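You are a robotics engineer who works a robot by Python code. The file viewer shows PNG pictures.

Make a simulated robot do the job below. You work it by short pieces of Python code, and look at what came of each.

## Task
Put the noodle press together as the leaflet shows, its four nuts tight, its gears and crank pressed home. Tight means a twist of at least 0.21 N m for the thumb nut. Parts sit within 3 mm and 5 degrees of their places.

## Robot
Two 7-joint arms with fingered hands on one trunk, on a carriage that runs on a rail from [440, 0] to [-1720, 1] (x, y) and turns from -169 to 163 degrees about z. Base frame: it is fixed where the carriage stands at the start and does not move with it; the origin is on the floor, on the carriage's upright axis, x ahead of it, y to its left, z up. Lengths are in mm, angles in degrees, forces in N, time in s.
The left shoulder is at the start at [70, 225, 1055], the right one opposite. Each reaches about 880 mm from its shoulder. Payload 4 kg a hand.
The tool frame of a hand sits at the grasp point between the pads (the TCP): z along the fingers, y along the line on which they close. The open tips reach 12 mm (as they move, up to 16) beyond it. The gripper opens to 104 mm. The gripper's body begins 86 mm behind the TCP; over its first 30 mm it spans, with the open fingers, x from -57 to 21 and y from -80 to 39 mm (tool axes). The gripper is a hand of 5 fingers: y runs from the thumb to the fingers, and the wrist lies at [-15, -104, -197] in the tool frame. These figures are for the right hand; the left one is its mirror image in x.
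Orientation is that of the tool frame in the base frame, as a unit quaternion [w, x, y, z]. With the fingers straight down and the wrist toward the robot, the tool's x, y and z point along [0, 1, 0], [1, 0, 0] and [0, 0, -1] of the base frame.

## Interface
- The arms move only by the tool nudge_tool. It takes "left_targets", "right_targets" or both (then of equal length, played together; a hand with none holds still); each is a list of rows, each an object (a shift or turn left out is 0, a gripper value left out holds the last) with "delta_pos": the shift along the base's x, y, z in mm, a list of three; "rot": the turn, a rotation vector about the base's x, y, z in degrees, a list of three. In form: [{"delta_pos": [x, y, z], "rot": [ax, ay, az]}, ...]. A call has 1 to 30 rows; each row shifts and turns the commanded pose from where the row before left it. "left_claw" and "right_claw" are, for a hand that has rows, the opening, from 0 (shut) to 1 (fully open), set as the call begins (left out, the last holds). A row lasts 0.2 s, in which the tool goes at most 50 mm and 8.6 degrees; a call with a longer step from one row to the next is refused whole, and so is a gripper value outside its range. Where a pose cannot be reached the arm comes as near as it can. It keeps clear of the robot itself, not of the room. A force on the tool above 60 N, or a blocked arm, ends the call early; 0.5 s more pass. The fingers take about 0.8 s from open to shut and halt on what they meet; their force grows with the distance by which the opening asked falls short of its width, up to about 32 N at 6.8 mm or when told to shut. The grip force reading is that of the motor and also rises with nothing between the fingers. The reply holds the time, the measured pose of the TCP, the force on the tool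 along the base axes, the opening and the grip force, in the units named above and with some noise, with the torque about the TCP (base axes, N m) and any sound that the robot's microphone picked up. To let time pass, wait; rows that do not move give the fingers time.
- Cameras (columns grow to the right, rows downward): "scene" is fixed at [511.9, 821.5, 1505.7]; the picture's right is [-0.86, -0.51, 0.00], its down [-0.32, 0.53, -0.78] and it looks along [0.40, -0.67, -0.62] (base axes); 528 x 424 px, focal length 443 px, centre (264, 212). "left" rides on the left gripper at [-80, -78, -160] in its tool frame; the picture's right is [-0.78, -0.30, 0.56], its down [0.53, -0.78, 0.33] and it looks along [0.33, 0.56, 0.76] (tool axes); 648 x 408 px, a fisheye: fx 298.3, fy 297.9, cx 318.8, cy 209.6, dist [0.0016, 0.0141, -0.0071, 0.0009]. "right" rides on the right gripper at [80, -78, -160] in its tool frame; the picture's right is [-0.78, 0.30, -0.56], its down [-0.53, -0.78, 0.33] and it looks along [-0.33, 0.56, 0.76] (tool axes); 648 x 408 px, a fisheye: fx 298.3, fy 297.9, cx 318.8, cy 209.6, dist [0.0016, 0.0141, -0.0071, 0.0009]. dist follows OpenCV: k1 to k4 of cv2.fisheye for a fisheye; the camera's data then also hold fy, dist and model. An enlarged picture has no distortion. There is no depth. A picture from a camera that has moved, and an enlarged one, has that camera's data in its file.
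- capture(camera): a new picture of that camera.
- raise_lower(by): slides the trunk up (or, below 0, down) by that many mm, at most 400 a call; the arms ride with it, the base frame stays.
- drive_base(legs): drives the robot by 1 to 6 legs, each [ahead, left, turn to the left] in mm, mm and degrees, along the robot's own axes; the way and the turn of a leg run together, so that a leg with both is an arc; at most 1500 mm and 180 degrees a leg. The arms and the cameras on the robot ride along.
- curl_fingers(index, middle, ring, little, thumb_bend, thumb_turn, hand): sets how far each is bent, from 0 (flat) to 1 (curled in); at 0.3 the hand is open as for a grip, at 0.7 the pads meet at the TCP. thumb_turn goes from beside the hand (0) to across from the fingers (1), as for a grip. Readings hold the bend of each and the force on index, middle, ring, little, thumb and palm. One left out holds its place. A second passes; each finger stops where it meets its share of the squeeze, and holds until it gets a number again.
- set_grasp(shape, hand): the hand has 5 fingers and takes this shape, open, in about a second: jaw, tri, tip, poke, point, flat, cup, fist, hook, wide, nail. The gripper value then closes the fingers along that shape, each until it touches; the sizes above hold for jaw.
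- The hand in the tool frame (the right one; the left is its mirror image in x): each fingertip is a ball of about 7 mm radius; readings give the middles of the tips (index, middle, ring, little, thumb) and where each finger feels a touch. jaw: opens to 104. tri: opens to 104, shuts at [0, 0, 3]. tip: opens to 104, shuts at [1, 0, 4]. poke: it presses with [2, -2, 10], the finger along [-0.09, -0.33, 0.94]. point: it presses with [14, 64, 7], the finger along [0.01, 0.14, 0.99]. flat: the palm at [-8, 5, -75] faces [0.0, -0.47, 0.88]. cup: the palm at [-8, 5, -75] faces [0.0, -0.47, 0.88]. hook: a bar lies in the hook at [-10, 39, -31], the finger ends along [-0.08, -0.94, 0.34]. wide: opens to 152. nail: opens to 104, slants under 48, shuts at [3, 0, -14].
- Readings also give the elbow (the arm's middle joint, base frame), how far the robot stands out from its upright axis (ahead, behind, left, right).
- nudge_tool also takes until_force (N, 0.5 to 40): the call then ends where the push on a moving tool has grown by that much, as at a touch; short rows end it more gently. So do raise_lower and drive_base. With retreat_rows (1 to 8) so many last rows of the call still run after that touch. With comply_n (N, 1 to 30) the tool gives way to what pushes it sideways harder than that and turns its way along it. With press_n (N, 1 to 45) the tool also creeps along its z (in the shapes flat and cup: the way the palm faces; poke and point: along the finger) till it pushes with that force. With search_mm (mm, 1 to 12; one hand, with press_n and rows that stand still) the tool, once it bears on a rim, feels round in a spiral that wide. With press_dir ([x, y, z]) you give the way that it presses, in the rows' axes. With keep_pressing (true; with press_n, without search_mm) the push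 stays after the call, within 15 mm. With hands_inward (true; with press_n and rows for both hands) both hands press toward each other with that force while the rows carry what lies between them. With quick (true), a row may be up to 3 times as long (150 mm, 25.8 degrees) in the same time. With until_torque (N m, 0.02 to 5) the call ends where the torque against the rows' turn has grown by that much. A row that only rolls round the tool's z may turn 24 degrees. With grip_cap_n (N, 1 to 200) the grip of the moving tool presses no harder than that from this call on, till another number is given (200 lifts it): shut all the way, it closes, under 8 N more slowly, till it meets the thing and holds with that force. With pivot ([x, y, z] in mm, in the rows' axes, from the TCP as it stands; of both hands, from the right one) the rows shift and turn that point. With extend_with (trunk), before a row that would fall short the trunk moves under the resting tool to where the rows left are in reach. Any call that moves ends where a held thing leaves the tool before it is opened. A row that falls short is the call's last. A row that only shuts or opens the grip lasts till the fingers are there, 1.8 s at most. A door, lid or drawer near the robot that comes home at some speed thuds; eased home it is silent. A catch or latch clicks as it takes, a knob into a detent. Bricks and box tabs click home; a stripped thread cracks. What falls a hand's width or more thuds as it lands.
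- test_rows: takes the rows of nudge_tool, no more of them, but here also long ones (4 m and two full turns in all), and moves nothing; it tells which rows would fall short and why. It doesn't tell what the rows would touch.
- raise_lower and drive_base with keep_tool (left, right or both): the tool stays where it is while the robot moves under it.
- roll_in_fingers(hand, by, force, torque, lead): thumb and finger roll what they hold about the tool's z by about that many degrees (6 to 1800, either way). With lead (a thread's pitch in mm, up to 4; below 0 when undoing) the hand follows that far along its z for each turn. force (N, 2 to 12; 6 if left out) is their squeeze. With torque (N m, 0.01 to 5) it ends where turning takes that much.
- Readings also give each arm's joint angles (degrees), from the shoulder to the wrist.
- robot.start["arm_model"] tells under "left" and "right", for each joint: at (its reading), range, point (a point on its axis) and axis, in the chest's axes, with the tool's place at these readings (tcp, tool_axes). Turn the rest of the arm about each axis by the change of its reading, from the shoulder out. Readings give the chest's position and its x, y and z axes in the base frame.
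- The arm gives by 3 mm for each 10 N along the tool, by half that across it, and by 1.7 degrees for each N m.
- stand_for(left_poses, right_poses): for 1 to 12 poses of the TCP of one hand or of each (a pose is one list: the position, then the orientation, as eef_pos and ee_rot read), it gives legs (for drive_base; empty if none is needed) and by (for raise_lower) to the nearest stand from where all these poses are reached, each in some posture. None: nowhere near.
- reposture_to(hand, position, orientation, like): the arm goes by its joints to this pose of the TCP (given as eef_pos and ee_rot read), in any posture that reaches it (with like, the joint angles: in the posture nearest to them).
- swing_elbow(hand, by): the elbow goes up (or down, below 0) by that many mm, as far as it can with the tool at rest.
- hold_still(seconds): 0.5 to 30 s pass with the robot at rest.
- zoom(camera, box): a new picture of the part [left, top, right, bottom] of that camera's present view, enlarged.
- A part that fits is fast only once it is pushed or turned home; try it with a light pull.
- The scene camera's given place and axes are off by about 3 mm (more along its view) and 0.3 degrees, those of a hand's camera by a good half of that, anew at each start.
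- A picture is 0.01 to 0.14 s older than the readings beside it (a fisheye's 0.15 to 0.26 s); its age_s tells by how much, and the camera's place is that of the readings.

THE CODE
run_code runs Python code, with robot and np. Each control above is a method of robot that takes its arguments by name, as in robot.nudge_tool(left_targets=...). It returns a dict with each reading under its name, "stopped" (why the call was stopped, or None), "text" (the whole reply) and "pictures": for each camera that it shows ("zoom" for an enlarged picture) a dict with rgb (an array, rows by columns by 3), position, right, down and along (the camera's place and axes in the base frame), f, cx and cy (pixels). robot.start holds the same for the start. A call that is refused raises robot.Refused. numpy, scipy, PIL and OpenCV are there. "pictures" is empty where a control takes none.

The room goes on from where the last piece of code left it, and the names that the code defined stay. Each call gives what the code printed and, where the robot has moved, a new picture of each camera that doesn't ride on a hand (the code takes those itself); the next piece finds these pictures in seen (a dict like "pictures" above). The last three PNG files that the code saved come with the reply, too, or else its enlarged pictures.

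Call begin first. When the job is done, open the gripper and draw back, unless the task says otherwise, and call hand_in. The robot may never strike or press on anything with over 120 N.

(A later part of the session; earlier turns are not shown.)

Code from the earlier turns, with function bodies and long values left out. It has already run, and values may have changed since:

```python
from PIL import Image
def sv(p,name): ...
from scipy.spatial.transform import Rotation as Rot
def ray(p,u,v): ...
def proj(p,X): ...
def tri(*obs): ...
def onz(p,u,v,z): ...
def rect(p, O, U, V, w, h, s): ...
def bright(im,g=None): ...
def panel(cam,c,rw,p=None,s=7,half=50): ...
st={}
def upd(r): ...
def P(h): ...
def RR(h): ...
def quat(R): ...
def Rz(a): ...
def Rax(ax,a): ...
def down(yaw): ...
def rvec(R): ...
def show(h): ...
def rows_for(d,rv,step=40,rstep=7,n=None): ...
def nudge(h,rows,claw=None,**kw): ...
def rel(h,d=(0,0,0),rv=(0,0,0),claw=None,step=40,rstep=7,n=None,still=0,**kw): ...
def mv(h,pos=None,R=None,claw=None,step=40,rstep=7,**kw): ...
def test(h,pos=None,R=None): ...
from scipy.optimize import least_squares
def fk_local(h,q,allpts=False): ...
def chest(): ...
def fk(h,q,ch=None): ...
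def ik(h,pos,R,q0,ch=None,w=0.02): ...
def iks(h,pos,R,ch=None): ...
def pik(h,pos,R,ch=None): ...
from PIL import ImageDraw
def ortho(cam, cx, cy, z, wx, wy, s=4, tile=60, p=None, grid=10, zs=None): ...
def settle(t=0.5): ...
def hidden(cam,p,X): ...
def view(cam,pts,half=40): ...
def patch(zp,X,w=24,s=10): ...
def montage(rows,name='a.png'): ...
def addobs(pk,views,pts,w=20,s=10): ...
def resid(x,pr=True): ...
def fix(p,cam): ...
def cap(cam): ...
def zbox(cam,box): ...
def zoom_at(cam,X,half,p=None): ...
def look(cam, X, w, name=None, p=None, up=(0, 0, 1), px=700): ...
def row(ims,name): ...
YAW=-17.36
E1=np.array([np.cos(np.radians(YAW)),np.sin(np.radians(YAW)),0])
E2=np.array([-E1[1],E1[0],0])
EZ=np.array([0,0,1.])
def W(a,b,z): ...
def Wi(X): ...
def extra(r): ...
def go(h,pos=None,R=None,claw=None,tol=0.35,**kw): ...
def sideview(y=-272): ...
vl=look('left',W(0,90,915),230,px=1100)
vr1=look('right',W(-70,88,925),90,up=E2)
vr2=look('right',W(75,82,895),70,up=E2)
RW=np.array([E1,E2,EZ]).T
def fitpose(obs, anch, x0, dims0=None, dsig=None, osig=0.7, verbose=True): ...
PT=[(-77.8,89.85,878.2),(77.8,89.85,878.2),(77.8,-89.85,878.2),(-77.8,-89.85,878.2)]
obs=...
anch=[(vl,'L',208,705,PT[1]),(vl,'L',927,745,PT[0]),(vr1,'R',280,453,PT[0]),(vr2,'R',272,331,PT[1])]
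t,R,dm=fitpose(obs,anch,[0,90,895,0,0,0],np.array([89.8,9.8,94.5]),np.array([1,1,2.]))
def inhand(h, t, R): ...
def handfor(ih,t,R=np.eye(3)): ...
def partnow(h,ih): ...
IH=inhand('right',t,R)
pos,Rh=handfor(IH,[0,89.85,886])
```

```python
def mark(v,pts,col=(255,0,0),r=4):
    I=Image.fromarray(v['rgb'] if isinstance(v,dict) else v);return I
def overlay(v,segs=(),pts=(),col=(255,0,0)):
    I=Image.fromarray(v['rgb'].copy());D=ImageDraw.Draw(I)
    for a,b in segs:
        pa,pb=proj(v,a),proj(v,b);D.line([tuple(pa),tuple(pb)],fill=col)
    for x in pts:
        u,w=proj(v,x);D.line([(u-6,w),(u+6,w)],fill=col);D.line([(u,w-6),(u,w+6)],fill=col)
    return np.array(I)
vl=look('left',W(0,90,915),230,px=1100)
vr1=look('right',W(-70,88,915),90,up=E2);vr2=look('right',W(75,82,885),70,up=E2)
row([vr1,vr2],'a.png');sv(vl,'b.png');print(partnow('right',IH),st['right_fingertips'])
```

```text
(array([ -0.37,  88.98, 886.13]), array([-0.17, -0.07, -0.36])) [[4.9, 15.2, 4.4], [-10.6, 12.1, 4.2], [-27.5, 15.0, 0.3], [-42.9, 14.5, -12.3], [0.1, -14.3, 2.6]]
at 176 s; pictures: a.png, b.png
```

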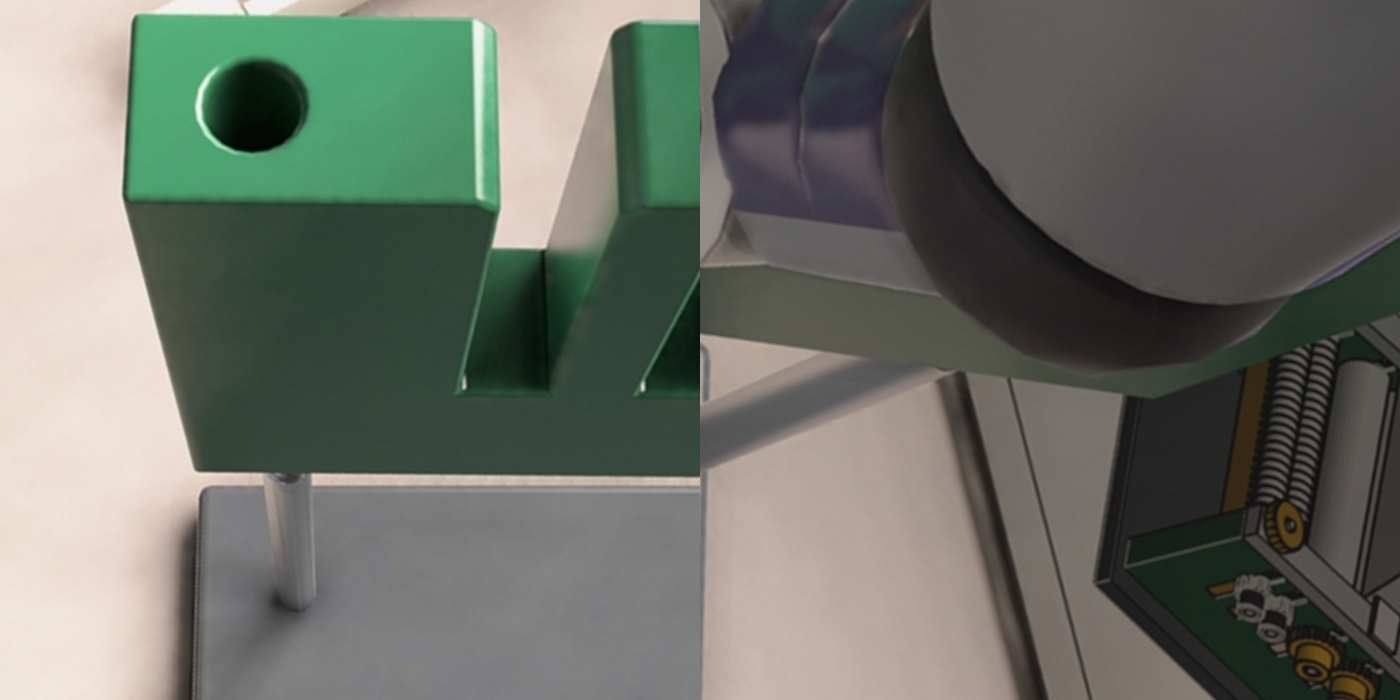

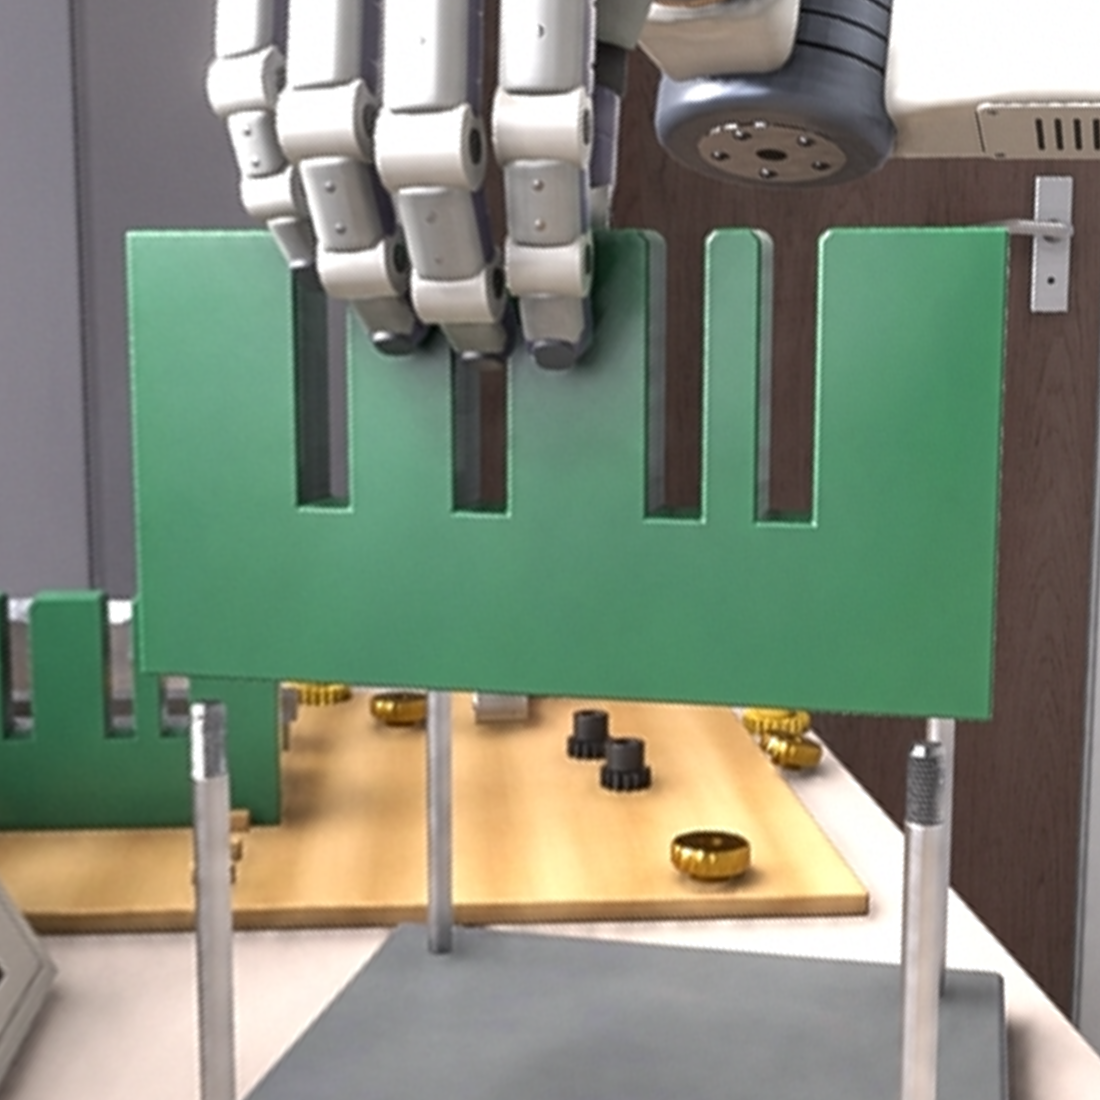

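```python
A,B,H=89.5,9.66,93.85
obs=[(vl,'L',127,232,(A,B,H)),(vl,'L',1007,228,(-A,B,H)),(vl,'L',990,718,(-A,B,0)),(vl,'L',142,672,(A,B,0)),
(vr1,'R',252,106,(-77.8,0,H)),(vr1,'R',133,15,(-A,B,H)),(vr1,'R',123,200,(-A,-B,H)),(vr1,'R',195,470,(-A,-B,0)),(vr2,'R',456,397,(A,-B,0))]
anch=[(vl,'L',208,705,PT[1]),(vl,'L',927,745,PT[0])]
t,R,dm=fitpose(obs,anch,[0,90,886,0,0,0])
print('holes',t+R@[-77.8,0,0],t+R@[77.8,0,0],'tcp',Wi(P('right')))
for i in range(8):
    rel('right',[0,0,-2],n=2,still=2);print(partnow('right',IH),st['right_wrist_force'],st['right_torque'])
    if st['right_wrist_force'][2]>-4: break
vl=look('left',W(0,90,915),230,px=1100);sv(vl,'b.png')
```

```text
pose [ -0.63  89.75 886.9   -0.18  -0.03  -0.46] dims [] off ['L', 'R'] [ 0.22 -1.1   0.28  1.64  0.45  1.12] res [0.26 0.07 0.15 0.04 0.06 0.02 0.09 0.07 0.21 0.08 0.24]
holes [-78.43  90.38 886.86] [ 77.17  89.13 886.94] tcp [  1.41  88.61 966.  ]
(array([  0.32,  90.45, 883.93]), array([-0.17, -0.07, -0.36])) [0.1, 0.3, -7.8] [-0.04, -0.02, 0.03]
(array([ -1.33,  90.04, 880.63]), array([-0.17, -0.07, -0.36])) [-0.2, -0.5, -6.8] [-0.01, -0.01, 0.02]
(array([ -0.14,  90.94, 880.63]), array([-0.17, -0.07, -0.36])) [0.0, -0.2, -7.5] [-0.03, 0.01, 0.03]
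(array([ -1.52,  90.3 , 878.93]), array([-0.17, -0.07, -0.36])) [0.3, -1.4, -6.8] [-0.02, 0.02, 0.04]
(array([  1.46,  90.49, 876.33]), array([-0.17, -0.07, -0.36])) [0.9, 0.1, -7.7] [-0.01, 0.02, 0.03]
(array([ -0.63,  90.15, 873.53]), array([-0.17, -0.07, -0.36])) [1.5, -0.4, -7.0] [0.0, 0.01, 0.03]
(array([  0.44,  90.07, 873.03]), array([-0.17, -0.07, -0.36])) [0.8, -0.5, -6.8] [0.0, 0.05, 0.0]
(array([ -0.53,  90.5 , 870.63]), array([-0.17, -0.07, -0.36])) [-0.5, -0.5, -7.8] [-0.01, 0.0, 0.01]
at 183 s; pictures: scene, b.png
```

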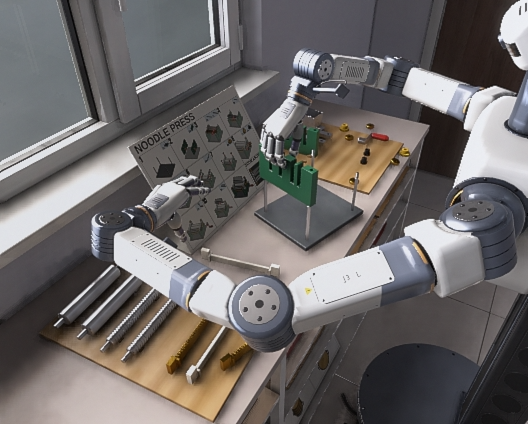

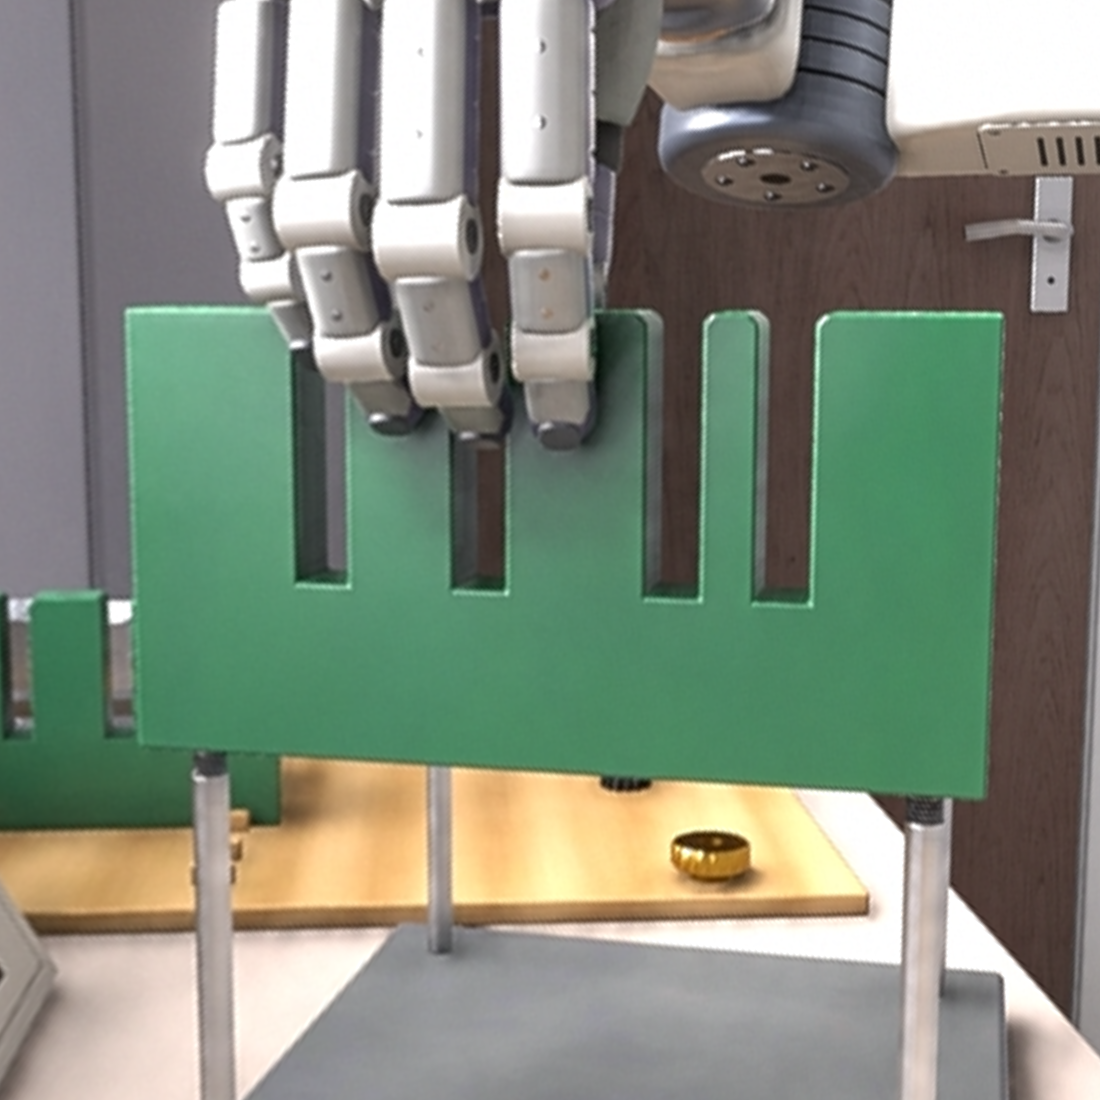

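```python
r=rel('right',[0,0,-100],step=5,until_force=7);print(partnow('right',IH));show('right')
r=rel('right',[0,0,-25],step=2,until_force=7);settle();print(partnow('right',IH));show('right')
vl=look('left',W(0,90,810),230,px=900);sv(vl,'b.png')
```

```text
(array([  0.41,  90.1 , 771.63]), array([-0.28, -0.09, -0.36]))
right t 187.4 pos [929.4  18.2 851.5] y [ 0.29  0.96 -0.03] z [-0.05 -0.01 -1.  ] F [0.2, -0.4, -6.9] T [0.02, 0.01, -0.04] gap 12.2 grip 23.8 ff [15.3, 3.9, 2.9, 1.7, 20.1, 0.1] stop None
  >> stopped in row 11 (right hand): the force on the tool changed by as much as was asked; the commanded pose now lies on the row's line, as far along as the tool got
(array([  1.94,  90.96, 755.43]), array([-0.16, -0.07, -0.25]))
right t 190.7 pos [931.1  18.4 835.3] y [ 0.29  0.96 -0.02] z [-0.05 -0.01 -1.  ] F [-0.7, 0.0, -3.8] T [-0.08, 0.05, 0.08] gap 12.2 grip 24.3 ff [15.7, 5.4, 3.1, 1.7, 20.4, 0.0] stop None
at 191 s; pictures: scene, b.png
```

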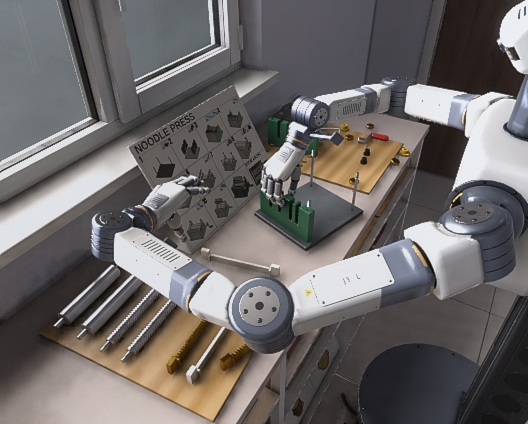

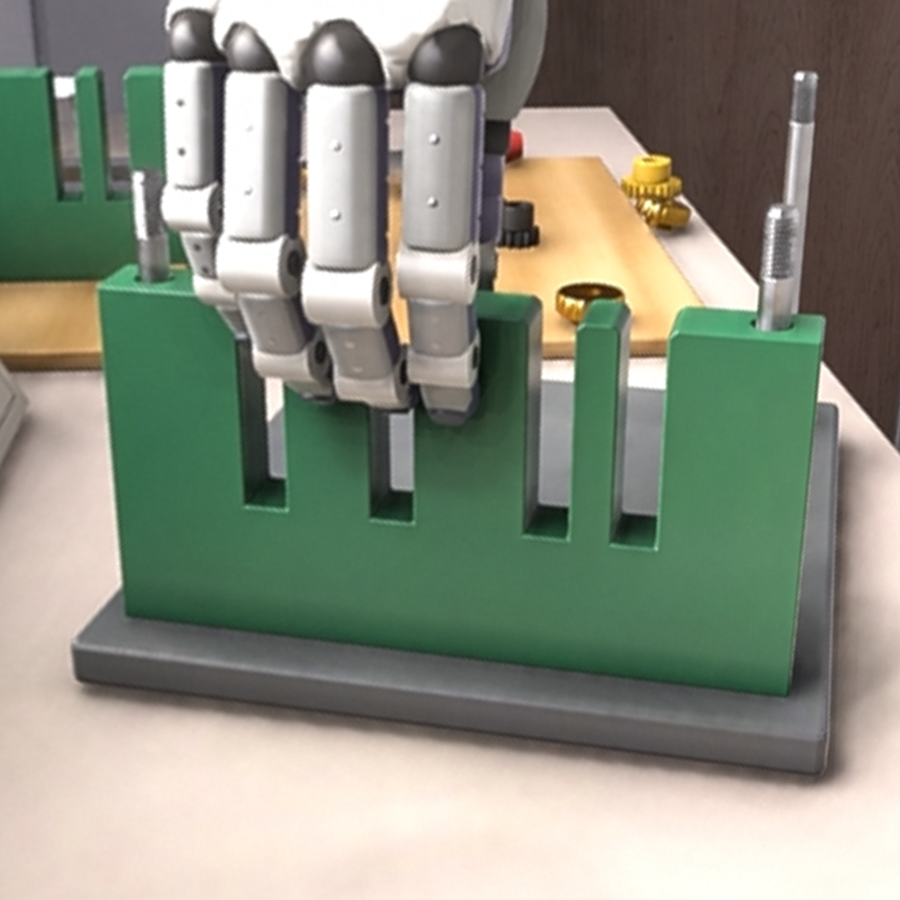

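```python
rel('right',[0,0,-2],n=1,still=1)
rel('right',claw=0.38,still=4,grip_cap_n=200)
rel('right',[0,0,90],step=20)
mv('right',[1020,-300,930],down(90),step=35)
for d in ([0,0,0],[0,0,0],[0,0,0],[0,0,.1],[0,0,-.1],[0,0,.5],[0,0,-.5],[0,0,1],[0,0,-1],[0,0,2],[0,0,-2],[0,0,2],[0,0,-2]):
    rel('right',d,still=2);print(d,P('right'),st['right_ee_rot'])
for rv in ([0,0,1],[0,0,-1],[0,0,.3],[0,0,-.3]):
    rel('right',[0,0,0],rv,still=2);print(rv,P('right'),st['right_ee_rot'])
```

```text
[0, 0, 0] [1019.3 -301.1  930. ] [0.001, 0.0, 1.0, -0.001]
[0, 0, 0] [1019.3 -301.2  930. ] [0.001, 0.0, 1.0, -0.001]
[0, 0, 0] [1019.3 -301.1  930. ] [0.001, 0.0, 1.0, -0.001]
[0, 0, 0.1] [1019.3 -301.1  930. ] [0.001, 0.0, 1.0, -0.001]
[0, 0, -0.1] [1019.3 -301.1  930. ] [0.001, 0.0, 1.0, -0.001]
[0, 0, 0.5] [1019.3 -301.1  930. ] [0.001, 0.0, 1.0, -0.001]
[0, 0, -0.5] [1019.3 -301.1  930. ] [0.001, 0.0, 1.0, -0.001]
[0, 0, 1] [1020.3 -300.9  930.8] [0.001, 0.0, 1.0, -0.001]
[0, 0, -1] [1021.4 -300.5  929.3] [0.001, 0.0, 1.0, -0.001]
[0, 0, 2] [1019.7 -300.6  931.2] [0.001, 0.0, 1.0, -0.001]
[0, 0, -2] [1020.2 -299.5  930.5] [0.001, 0.0, 1.0, -0.001]
[0, 0, 2] [1019.1 -300.1  933.1] [0.001, 0.0, 1.0, -0.001]
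[0, 0, -2] [1020.2 -300.   930.8] [0.001, 0.0, 1.0, -0.001]
[0, 0, 1] [1020.2 -300.1  930.9] [0.001, -0.009, 1.0, 0.0]
[0, 0, -1] [1020.2 -300.1  930.9] [0.001, -0.001, 1.0, 0.0]
[0, 0, 0.3] [1020.2 -300.2  930.8] [0.001, -0.001, 1.0, 0.0]
[0, 0, -0.3] [1020.2 -300.1  930.8] [0.001, -0.001, 1.0, 0.0]
at 210 s; pictures: scene
```

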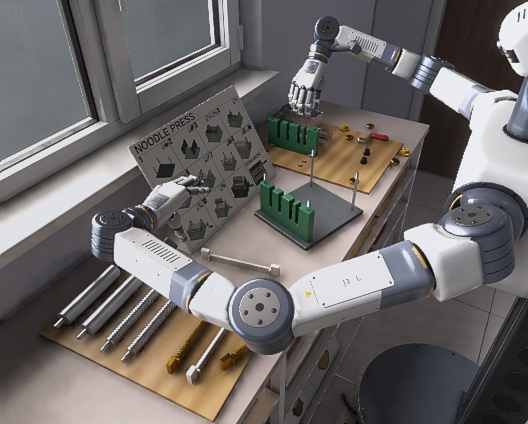

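```python
CMD={h:(P(h),RR(h)) for h in('left','right')}
def sync(h): CMD[h]=(P(h),RR(h))
def nudge(h,rows,claw=None,**kw):
    a={h+'_targets':rows}
    if claw is not None: a[h+'_claw']=float(claw)
    r=upd(robot.nudge_tool(**a,**kw)); extra(r)
    p,R=CMD[h];p=p.copy()
    for w in rows:
        p=p+np.array(w.get('delta_pos',[0,0,0]));R=Rot.from_rotvec(np.radians(w.get('rot',[0,0,0]))).as_matrix()@R
    CMD[h]=(p,R)
    if r['stopped'] or 'out of reach' in r['text'] or any(k in kw for k in('press_n','comply_n','pivot','search_mm')) or np.linalg.norm(p-P(h))>12: sync(h)
    return r
def mv(h,pos=None,R=None,claw=None,step=40,rstep=7,**kw):
    d=np.zeros(3) if pos is None else np.asarray(pos,float)-CMD[h][0]
    rv=np.zeros(3) if R is None else rvec(R@CMD[h][1].T)
    return rel(h,d,rv,claw,step,rstep,**kw)
def go(h,pos=None,R=None,claw=None,tol=0.7,rtol=0.35,tries=8,wz=0.5,**kw):
    pos=CMD[h][0] if pos is None else np.asarray(pos,float);R=CMD[h][1] if R is None else R
    r=mv(h,pos,R,claw,still=2,**kw)
    if r['stopped'] or 'out of reach' in r['text']: print('STOPPED',r['stopped']);return r
    for k in range(tries):
        e=pos-P(h); er=rvec(R@RR(h).T);ep=np.linalg.norm(e*[1,1,wz])
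        if ep<tol and np.linalg.norm(er)<rtol: break
        if ep>8 or np.linalg.norm(er)>4: print('not reached',e,er);break
        j=np.zeros(3);jr=np.zeros(3);c=np.zeros(3);cr=np.zeros(3)
        if ep>=tol: j=np.array([0,0,1.2]);c=e*0.3
        if np.linalg.norm(er)>=rtol: jr=np.array([0,0,0.9]);cr=er*0.4
        rel(h,j+c,jr+cr,n=1);r=rel(h,-j,-jr,n=1,still=1)
        CMD[h]=(pos.copy(),R.copy())
    return r
G=np.array([1100.3,-346.2,827.])
go('right',G+[0,0,70],down(90));show('right')
I2,_=ortho('right',1100,-346,846.5,200,60,s=5,tile=50)
go('right',G+[0,0,30],down(90));show('right')
I3,_=ortho('right',1100,-346,846.5,200,60,s=5,tile=50)
row([I2,I3],'a.png')
```

```text
>> right hand out of reach, approached as far as the arm can: row 1 (row 1: joint 4 at its end (1 is at the shoulder); short by 4.0 mm and 0.0 degrees)
  >> right hand out of reach, approached as far as the arm can: row 1 (row 1: the arm is stretched; short by 3.0 mm and 0.0 degrees)
right t 222.2 pos [1099.8 -345.4  895.1] y [0. 1. 0.] z [ 0.  0. -1.] F [0.3, -1.1, -0.5] T [-0.01, -0.01, -0.04] gap 41.1 grip 0.0 ff [0.0, 0.1, 0.0, 0.0, 0.0, 0.1] stop None
right t 231.6 pos [1099.9 -346.2  856.7] y [-0.  1. -0.] z [ 0.  0. -1.] F [-0.1, -0.2, 0.3] T [-0.03, -0.02, -0.04] gap 41.1 grip 0.0 ff [0.0, 0.1, 0.1, 0.0, 0.0, 0.0] stop None
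at 232 s; pictures: scene, a.png
```

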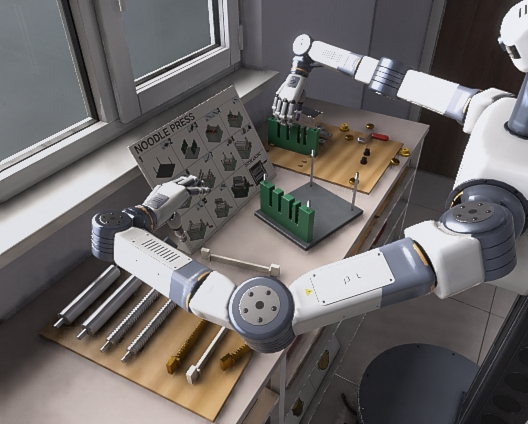

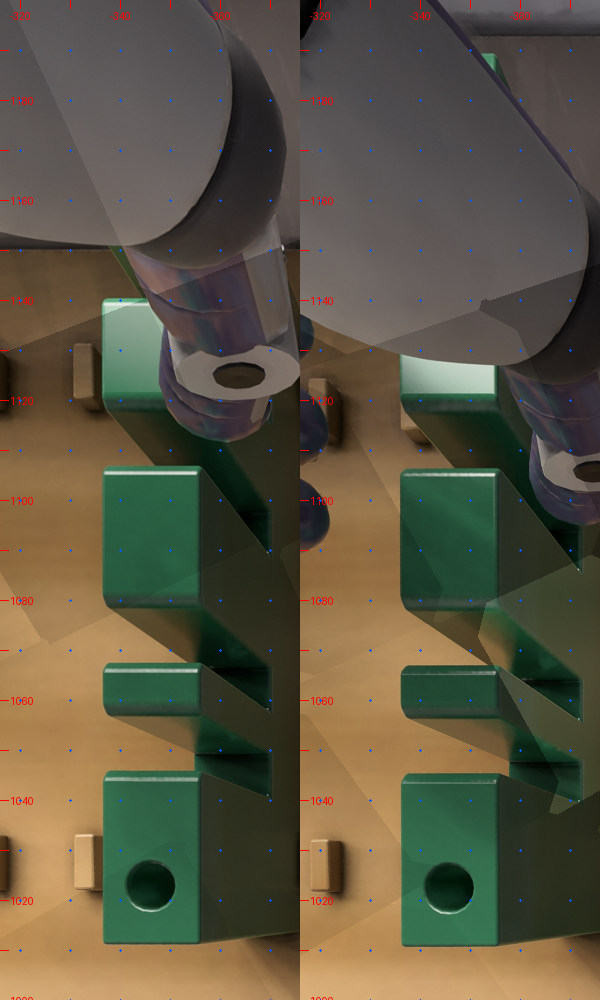

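```python
G=np.array([1100.6,-345.9,826.])
mv('right',G,step=10,until_force=5);go('right',G,down(90));show('right')
rel('right',claw=0,still=5,grip_cap_n=24);show('right');print(st['right_fingertips'])
rel('right',[0,0,30],step=5,still=3);show('right');print(st['right_fingertips'])
v=look('right',[1040,-346,850],130,up=(0,1,0));sv(v,'a.png')
```

```text
right t 247.0 pos [1099.3 -346.7  825.2] y [ 0.02  1.   -0.  ] z [-0. -0. -1.] F [-0.5, -0.4, 0.4] T [0.01, 0.0, 0.0] gap 41.1 grip 0.1 ff [0.0, 0.2, 0.1, 0.0, 0.1, 0.0] stop None
right t 249.9 pos [1098.2 -344.9  823.6] y [0.01 1.   0.  ] z [ 0. -0. -1.] F [2.9, -0.6, 2.7] T [-0.04, -0.01, 0.08] gap 13.0 grip 24.3 ff [11.7, 5.2, 2.4, 2.6, 22.2, 0.1] stop None
[[6.9, 12.6, 4.0], [-11.8, 13.2, 3.0], [-26.8, 15.0, 0.1], [-42.1, 13.8, -12.3], [0.6, -15.3, 2.5]]
right t 252.6 pos [1098.5 -344.6  855.2] y [0.02 1.   0.  ] z [ 0. -0. -1.] F [0.6, 0.1, -6.8] T [0.0, -0.01, 0.0] gap 12.5 grip 24.3 ff [12.4, 9.1, 2.5, 0.7, 20.8, 0.1] stop None
[[5.5, 14.4, 3.8], [-11.3, 12.4, 2.9], [-27.0, 12.0, 0.1], [-41.8, 13.0, -13.4], [2.5, -14.8, 3.1]]
at 253 s; pictures: scene, a.png
```

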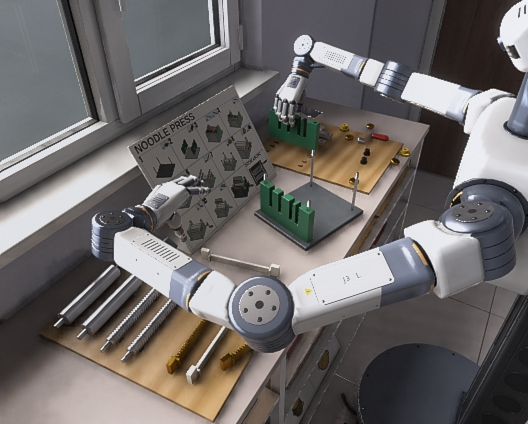

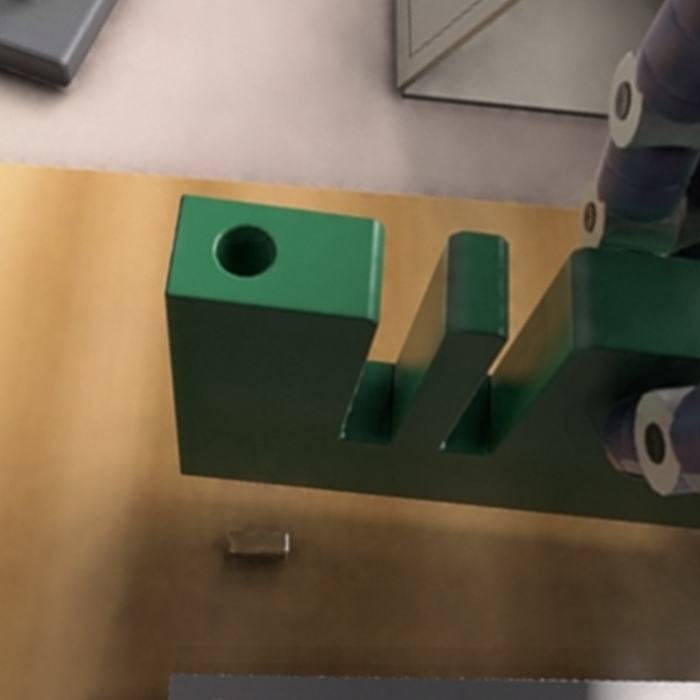

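```python
sync('right')
mv('right',[1010,-340,960],step=15)
mv('right',[890,-270,985],down(90+YAW),step=18,rstep=2)
mv('left',[990,140,915])
go('right',W(0,-90,978),down(90+YAW),step=18,tries=0);settle();show('right');print(st['right_fingertips'],st['right_joint angles'])
vl=look('left',W(0,-90,915),230,px=1100)
vr1=look('right',W(-70,-92,925),100,up=E2);vr2=look('right',W(75,-98,895),70,up=E2)
row([vr1,vr2],'a.png');sv(vl,'b.png')
```

```text
right t 261.5 pos [ 874.6 -152.7  979.4] y [0.3  0.95 0.  ] z [-0.  0. -1.] F [-0.3, -1.0, -7.3] T [-0.01, 0.02, 0.01] gap 12.7 grip 24.2 ff [11.9, 7.6, 3.3, 2.0, 21.8, 0.0] stop None
[[5.5, 14.4, 3.8], [-10.6, 11.9, 2.9], [-26.6, 13.3, -0.4], [-43.0, 12.7, -11.9], [0.1, -14.5, 2.7]] [81.9, 55.9, -57.3, 115.5, 105.3, -79.1, -11.5]
at 261 s; pictures: scene, a.png, b.png
```

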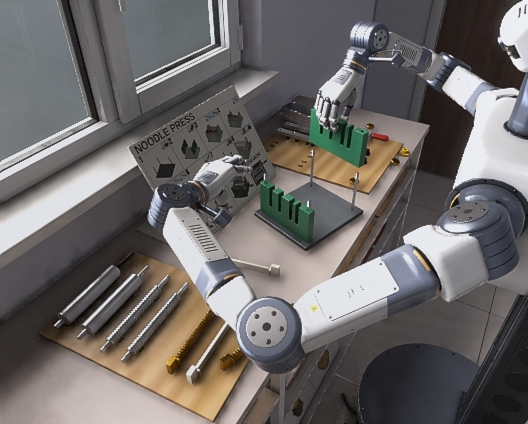

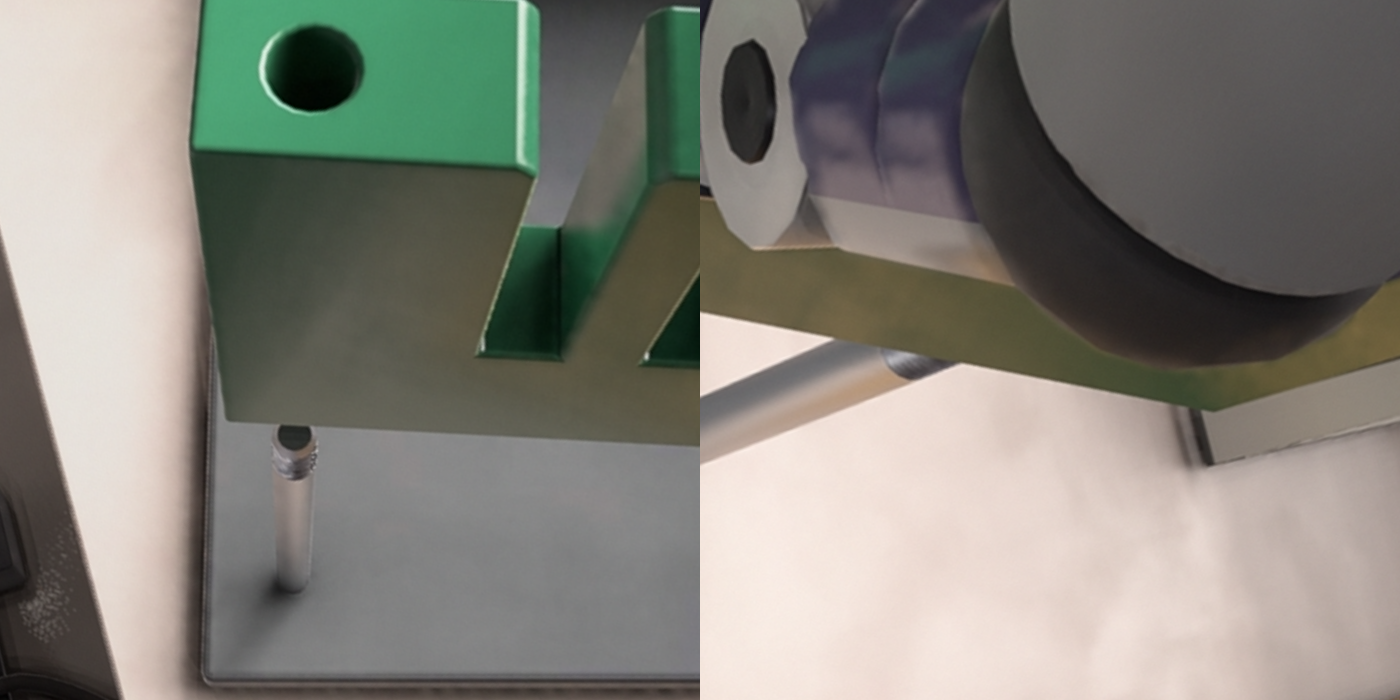

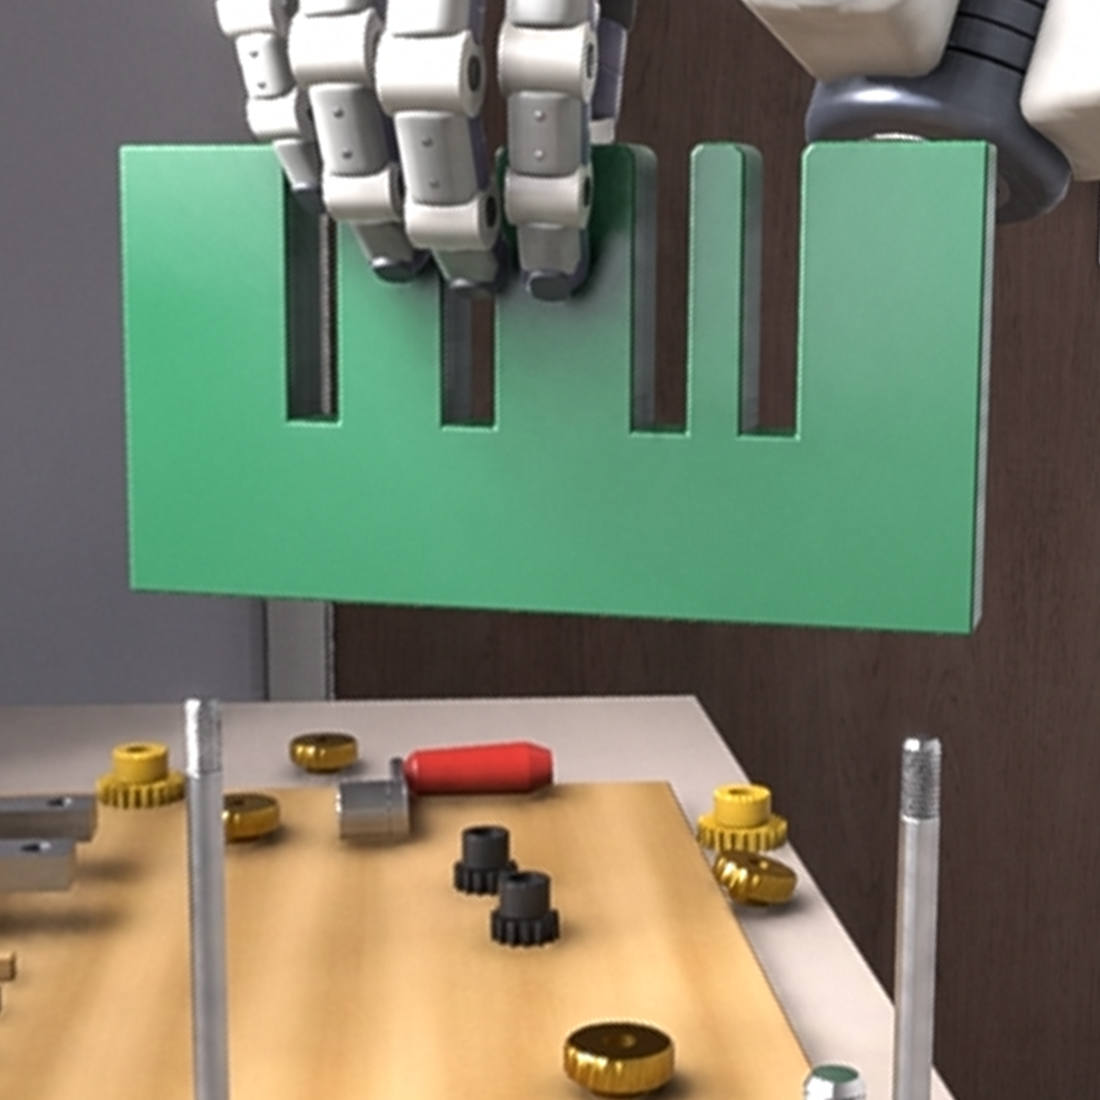

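```python
obs=[(vl,'L',120,146,(A,B,H)),(vl,'L',987,142,(-A,B,H)),(vl,'L',973,633,(-A,B,0)),(vl,'L',131,589,(A,B,0)),
(vr1,'R',312,69,(-77.8,0,H)),(vr1,'R',190,149,(-A,-B,H)),(vr1,'R',227,420,(-A,-B,0)),(vr2,'R',514,412,(A,-B,0))]
anch=[(vl,'L',202,700,PT[2]),(vl,'L',921,740,PT[3]),(vr1,'R',294,435,PT[3])]
t,R,dm=fitpose(obs,anch,[0,-90,900,0,0,0])
print('holes',t+R@[-77.8,0,0],t+R@[77.8,0,0],'tcp',Wi(P('right')))
IH=inhand('right',t,R)
pos,Rh=handfor(IH,[0,-89.85,886])
go('right',pos,Rh,step=4,rstep=1,tries=2,tol=1.0);print(partnow('right',IH))
vl=look('left',W(0,-90,915),230,px=1100)
vr1=look('right',W(-70,-92,915),100,up=E2);vr2=look('right',W(75,-98,885),70,up=E2)
row([vr1,vr2],'a.png');sv(vl,'b.png')
```

```text
pose [  1.34 -89.48 903.36   0.41  -0.07  -2.66] dims [] off ['L', 'R'] [-0.18 -0.79 -0.71  0.05  0.58  1.43] res [0.33 0.04 0.3  0.04 0.14 0.21 0.11 0.26 0.21 0.3  0.22]
holes [-76.37 -85.87 903.28] [ 79.06 -93.09 903.44] tcp [  0.85 -89.58 979.4 ]
(array([  0.62, -89.64, 886.06]), array([ 0.15,  0.13, -0.11]))
at 263 s; pictures: scene, a.png, b.png
```

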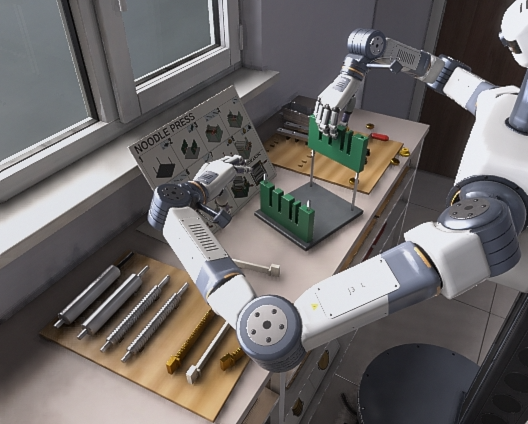

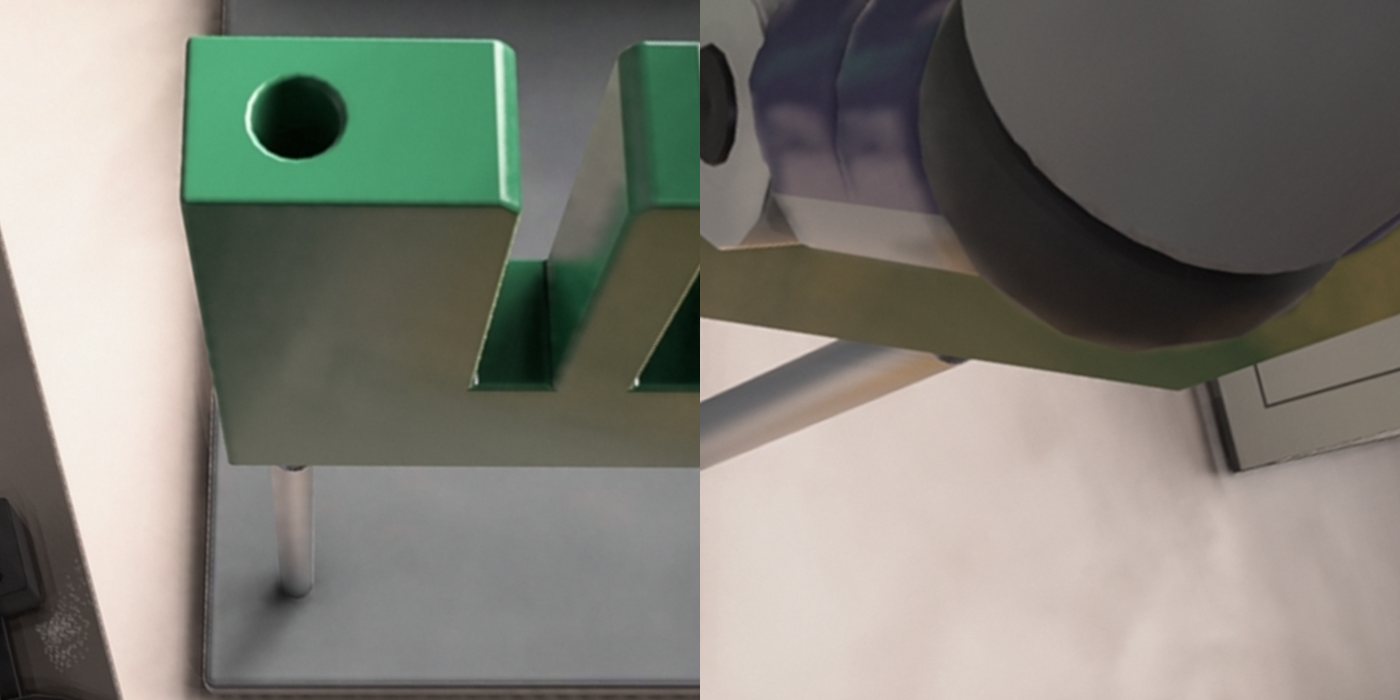

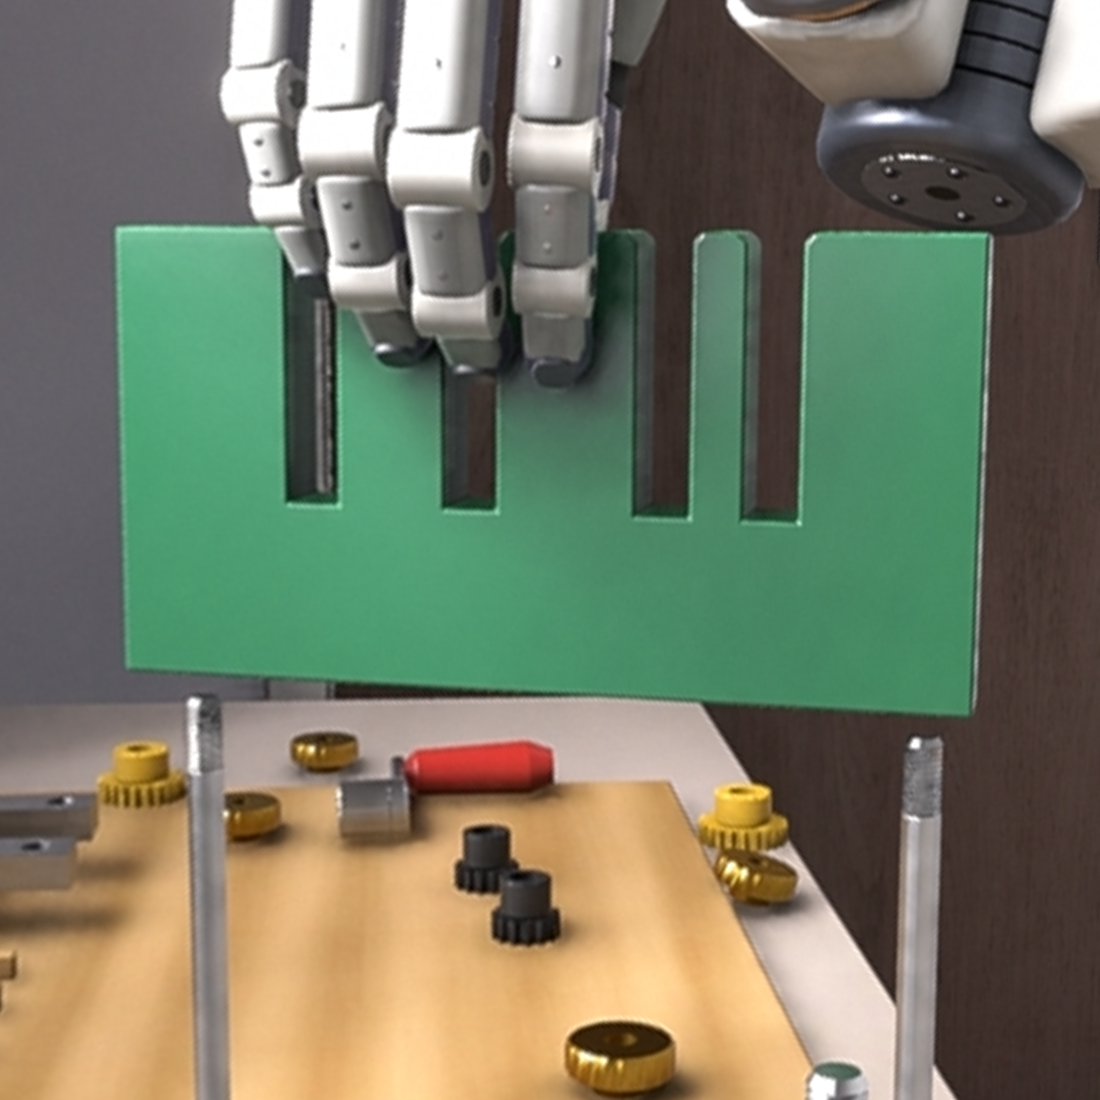

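```python
obs=[(vl,'L',115,227,(A,B,H)),(vl,'L',987,233,(-A,B,H)),(vl,'L',971,716,(-A,B,0)),(vl,'L',126,667,(A,B,0)),
(vr1,'R',297,117,(-77.8,0,H)),(vr1,'R',189,37,(-A,B,H)),(vr1,'R',181,201,(-A,-B,H)),(vr1,'R',229,464,(-A,-B,0)),(vr2,'R',480,390,(A,-B,0))]
anch=[(vl,'L',204,697,PT[2]),(vl,'L',925,739,PT[3]),(vr1,'R',295,588,(-77.8,-89.85,756))]
t,R,dm=fitpose(obs,anch,[0,-90,890,0,0,0])
print('holes',t+R@[-77.8,0,0],t+R@[77.8,0,0],'tcp',Wi(P('right')))
IH=inhand('right',t,R)
pos,Rh=handfor(IH,[0,-89.85,883])
go('right',pos,Rh,step=4,rstep=1,tries=2,tol=1.0);print(partnow('right',IH))
for i in range(7):
    rel('right',[0,0,-2],n=2,still=2);print(partnow('right',IH),st['right_wrist_force'],st['right_torque'])
    if st['right_wrist_force'][2]>-4: break
vl=look('left',W(0,-90,915),230,px=900);sv(vl,'b.png')
```

```text
pose [  2.29 -88.6  886.31   0.1   -0.25  -0.15] dims [] off ['L', 'R'] [ 0.54 -0.42 -0.98  1.7   1.5   1.07] res [0.22 0.11 0.36 0.27 0.24 0.24 0.2  0.19 0.22 0.63 0.44 0.67]
holes [-75.51 -88.4  885.97] [ 80.09 -88.81 886.65] tcp [  0.38 -89.41 962.1 ]
(array([ -0.38, -89.53, 884.  ]), array([ 0.15,  0.11, -0.15]))
(array([ -0.48, -89.88, 881.4 ]), array([ 0.15,  0.11, -0.15])) [0.0, 0.2, -6.7] [0.02, -0.03, 0.0]
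(array([  0.63, -89.43, 878.3 ]), array([ 0.15,  0.11, -0.15])) [1.0, -0.1, -6.7] [0.02, 0.0, 0.0]
(array([ -0.14, -89.98, 878.1 ]), array([ 0.15,  0.11, -0.15])) [-0.1, 0.2, -7.5] [0.01, 0.01, -0.02]
(array([  0.01, -89.96, 875.7 ]), array([ 0.17, -0.01, -0.15])) [0.4, 0.0, -7.0] [0.03, -0.07, -0.01]
(array([  0.11, -88.75, 874.2 ]), array([ 0.15,  0.11, -0.15])) [0.8, -0.8, -8.0] [-0.01, -0.05, -0.01]
(array([ -0.07, -89.35, 871.9 ]), array([ 0.17, -0.01, -0.15])) [0.8, 0.0, -6.7] [-0.03, -0.04, 0.01]
(array([ -0.52, -89.6 , 869.8 ]), array([ 0.17, -0.01, -0.15])) [1.7, -0.2, -6.6] [-0.06, -0.02, 0.02]
at 271 s; pictures: scene, b.png
```

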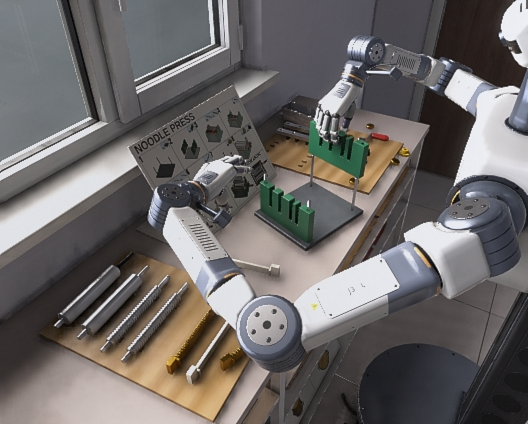

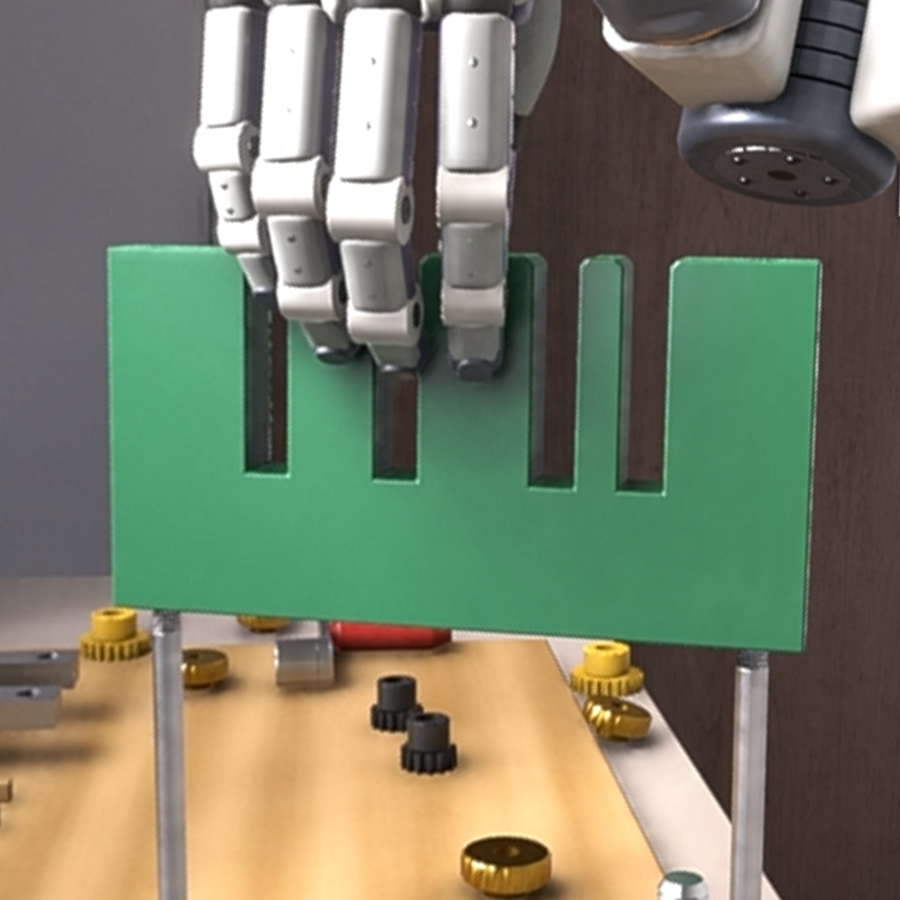

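```python
r=rel('right',[0,0,-100],step=5,until_force=7);print(partnow('right',IH));show('right')
r=rel('right',[0,0,-25],step=2,until_force=7);settle();print(partnow('right',IH));show('right')
ok=partnow('right',IH)[0][2]<759
if ok:
    rel('right',[0,0,-2],n=1,still=1)
    rel('right',claw=0.38,still=4,grip_cap_n=200)
    rel('right',[0,0,100],step=20)
    mv('right',[930,-330,960],down(70))
vl=look('left',W(0,-60,810),260,px=900);sv(vl,'b.png')
mv('left',[990,240,960])
mv('left',[990,330,930],down(0));settle();print(st['left_joint angles'])
pL2=cap('left')
I,zL2=ortho('left',900,300,765,330,460,s=3,p=pL2);I.save('a.png');print(len(zL2),pL2['position'])
```

```text
>> stopped in row 4 (right hand): the force on the tool changed by as much as was asked; the commanded pose now lies on the row's line, as far along as the tool got
(array([ -0.66, -89.05, 862.2 ]), array([ 0.04,  0.09, -0.15]))
right t 272.6 pos [ 871.7 -152.   938. ] y [ 0.26  0.97 -0.  ] z [-0.01 -0.   -1.  ] F [0.6, -0.2, -7.8] T [0.01, -0.04, -0.02] gap 12.2 grip 24.0 ff [12.4, 5.5, 2.8, 2.6, 21.6, 0.0] stop stopped in row 4 (right hand): the force on the tool changed by as much as was asked; the commanded pose now lies on the row's line, as far along as the tool got
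(array([  1.04, -89.72, 836.6 ]), array([ 0.15,  0.11, -0.15]))
right t 276.1 pos [ 873.1 -153.3  912.4] y [ 0.26  0.97 -0.  ] z [-0.01  0.   -1.  ] F [0.1, -0.5, -7.5] T [0.02, 0.0, 0.01] gap 12.8 grip 24.0 ff [12.7, 5.9, 3.0, 1.6, 21.7, 0.0] stop None
[84.3, 67.2, -70.1, 108.7, 68.2, -76.5, 41.1]
18 [ 912.72  245.88 1087.97]
at 281 s; pictures: scene, b.png, a.png
```

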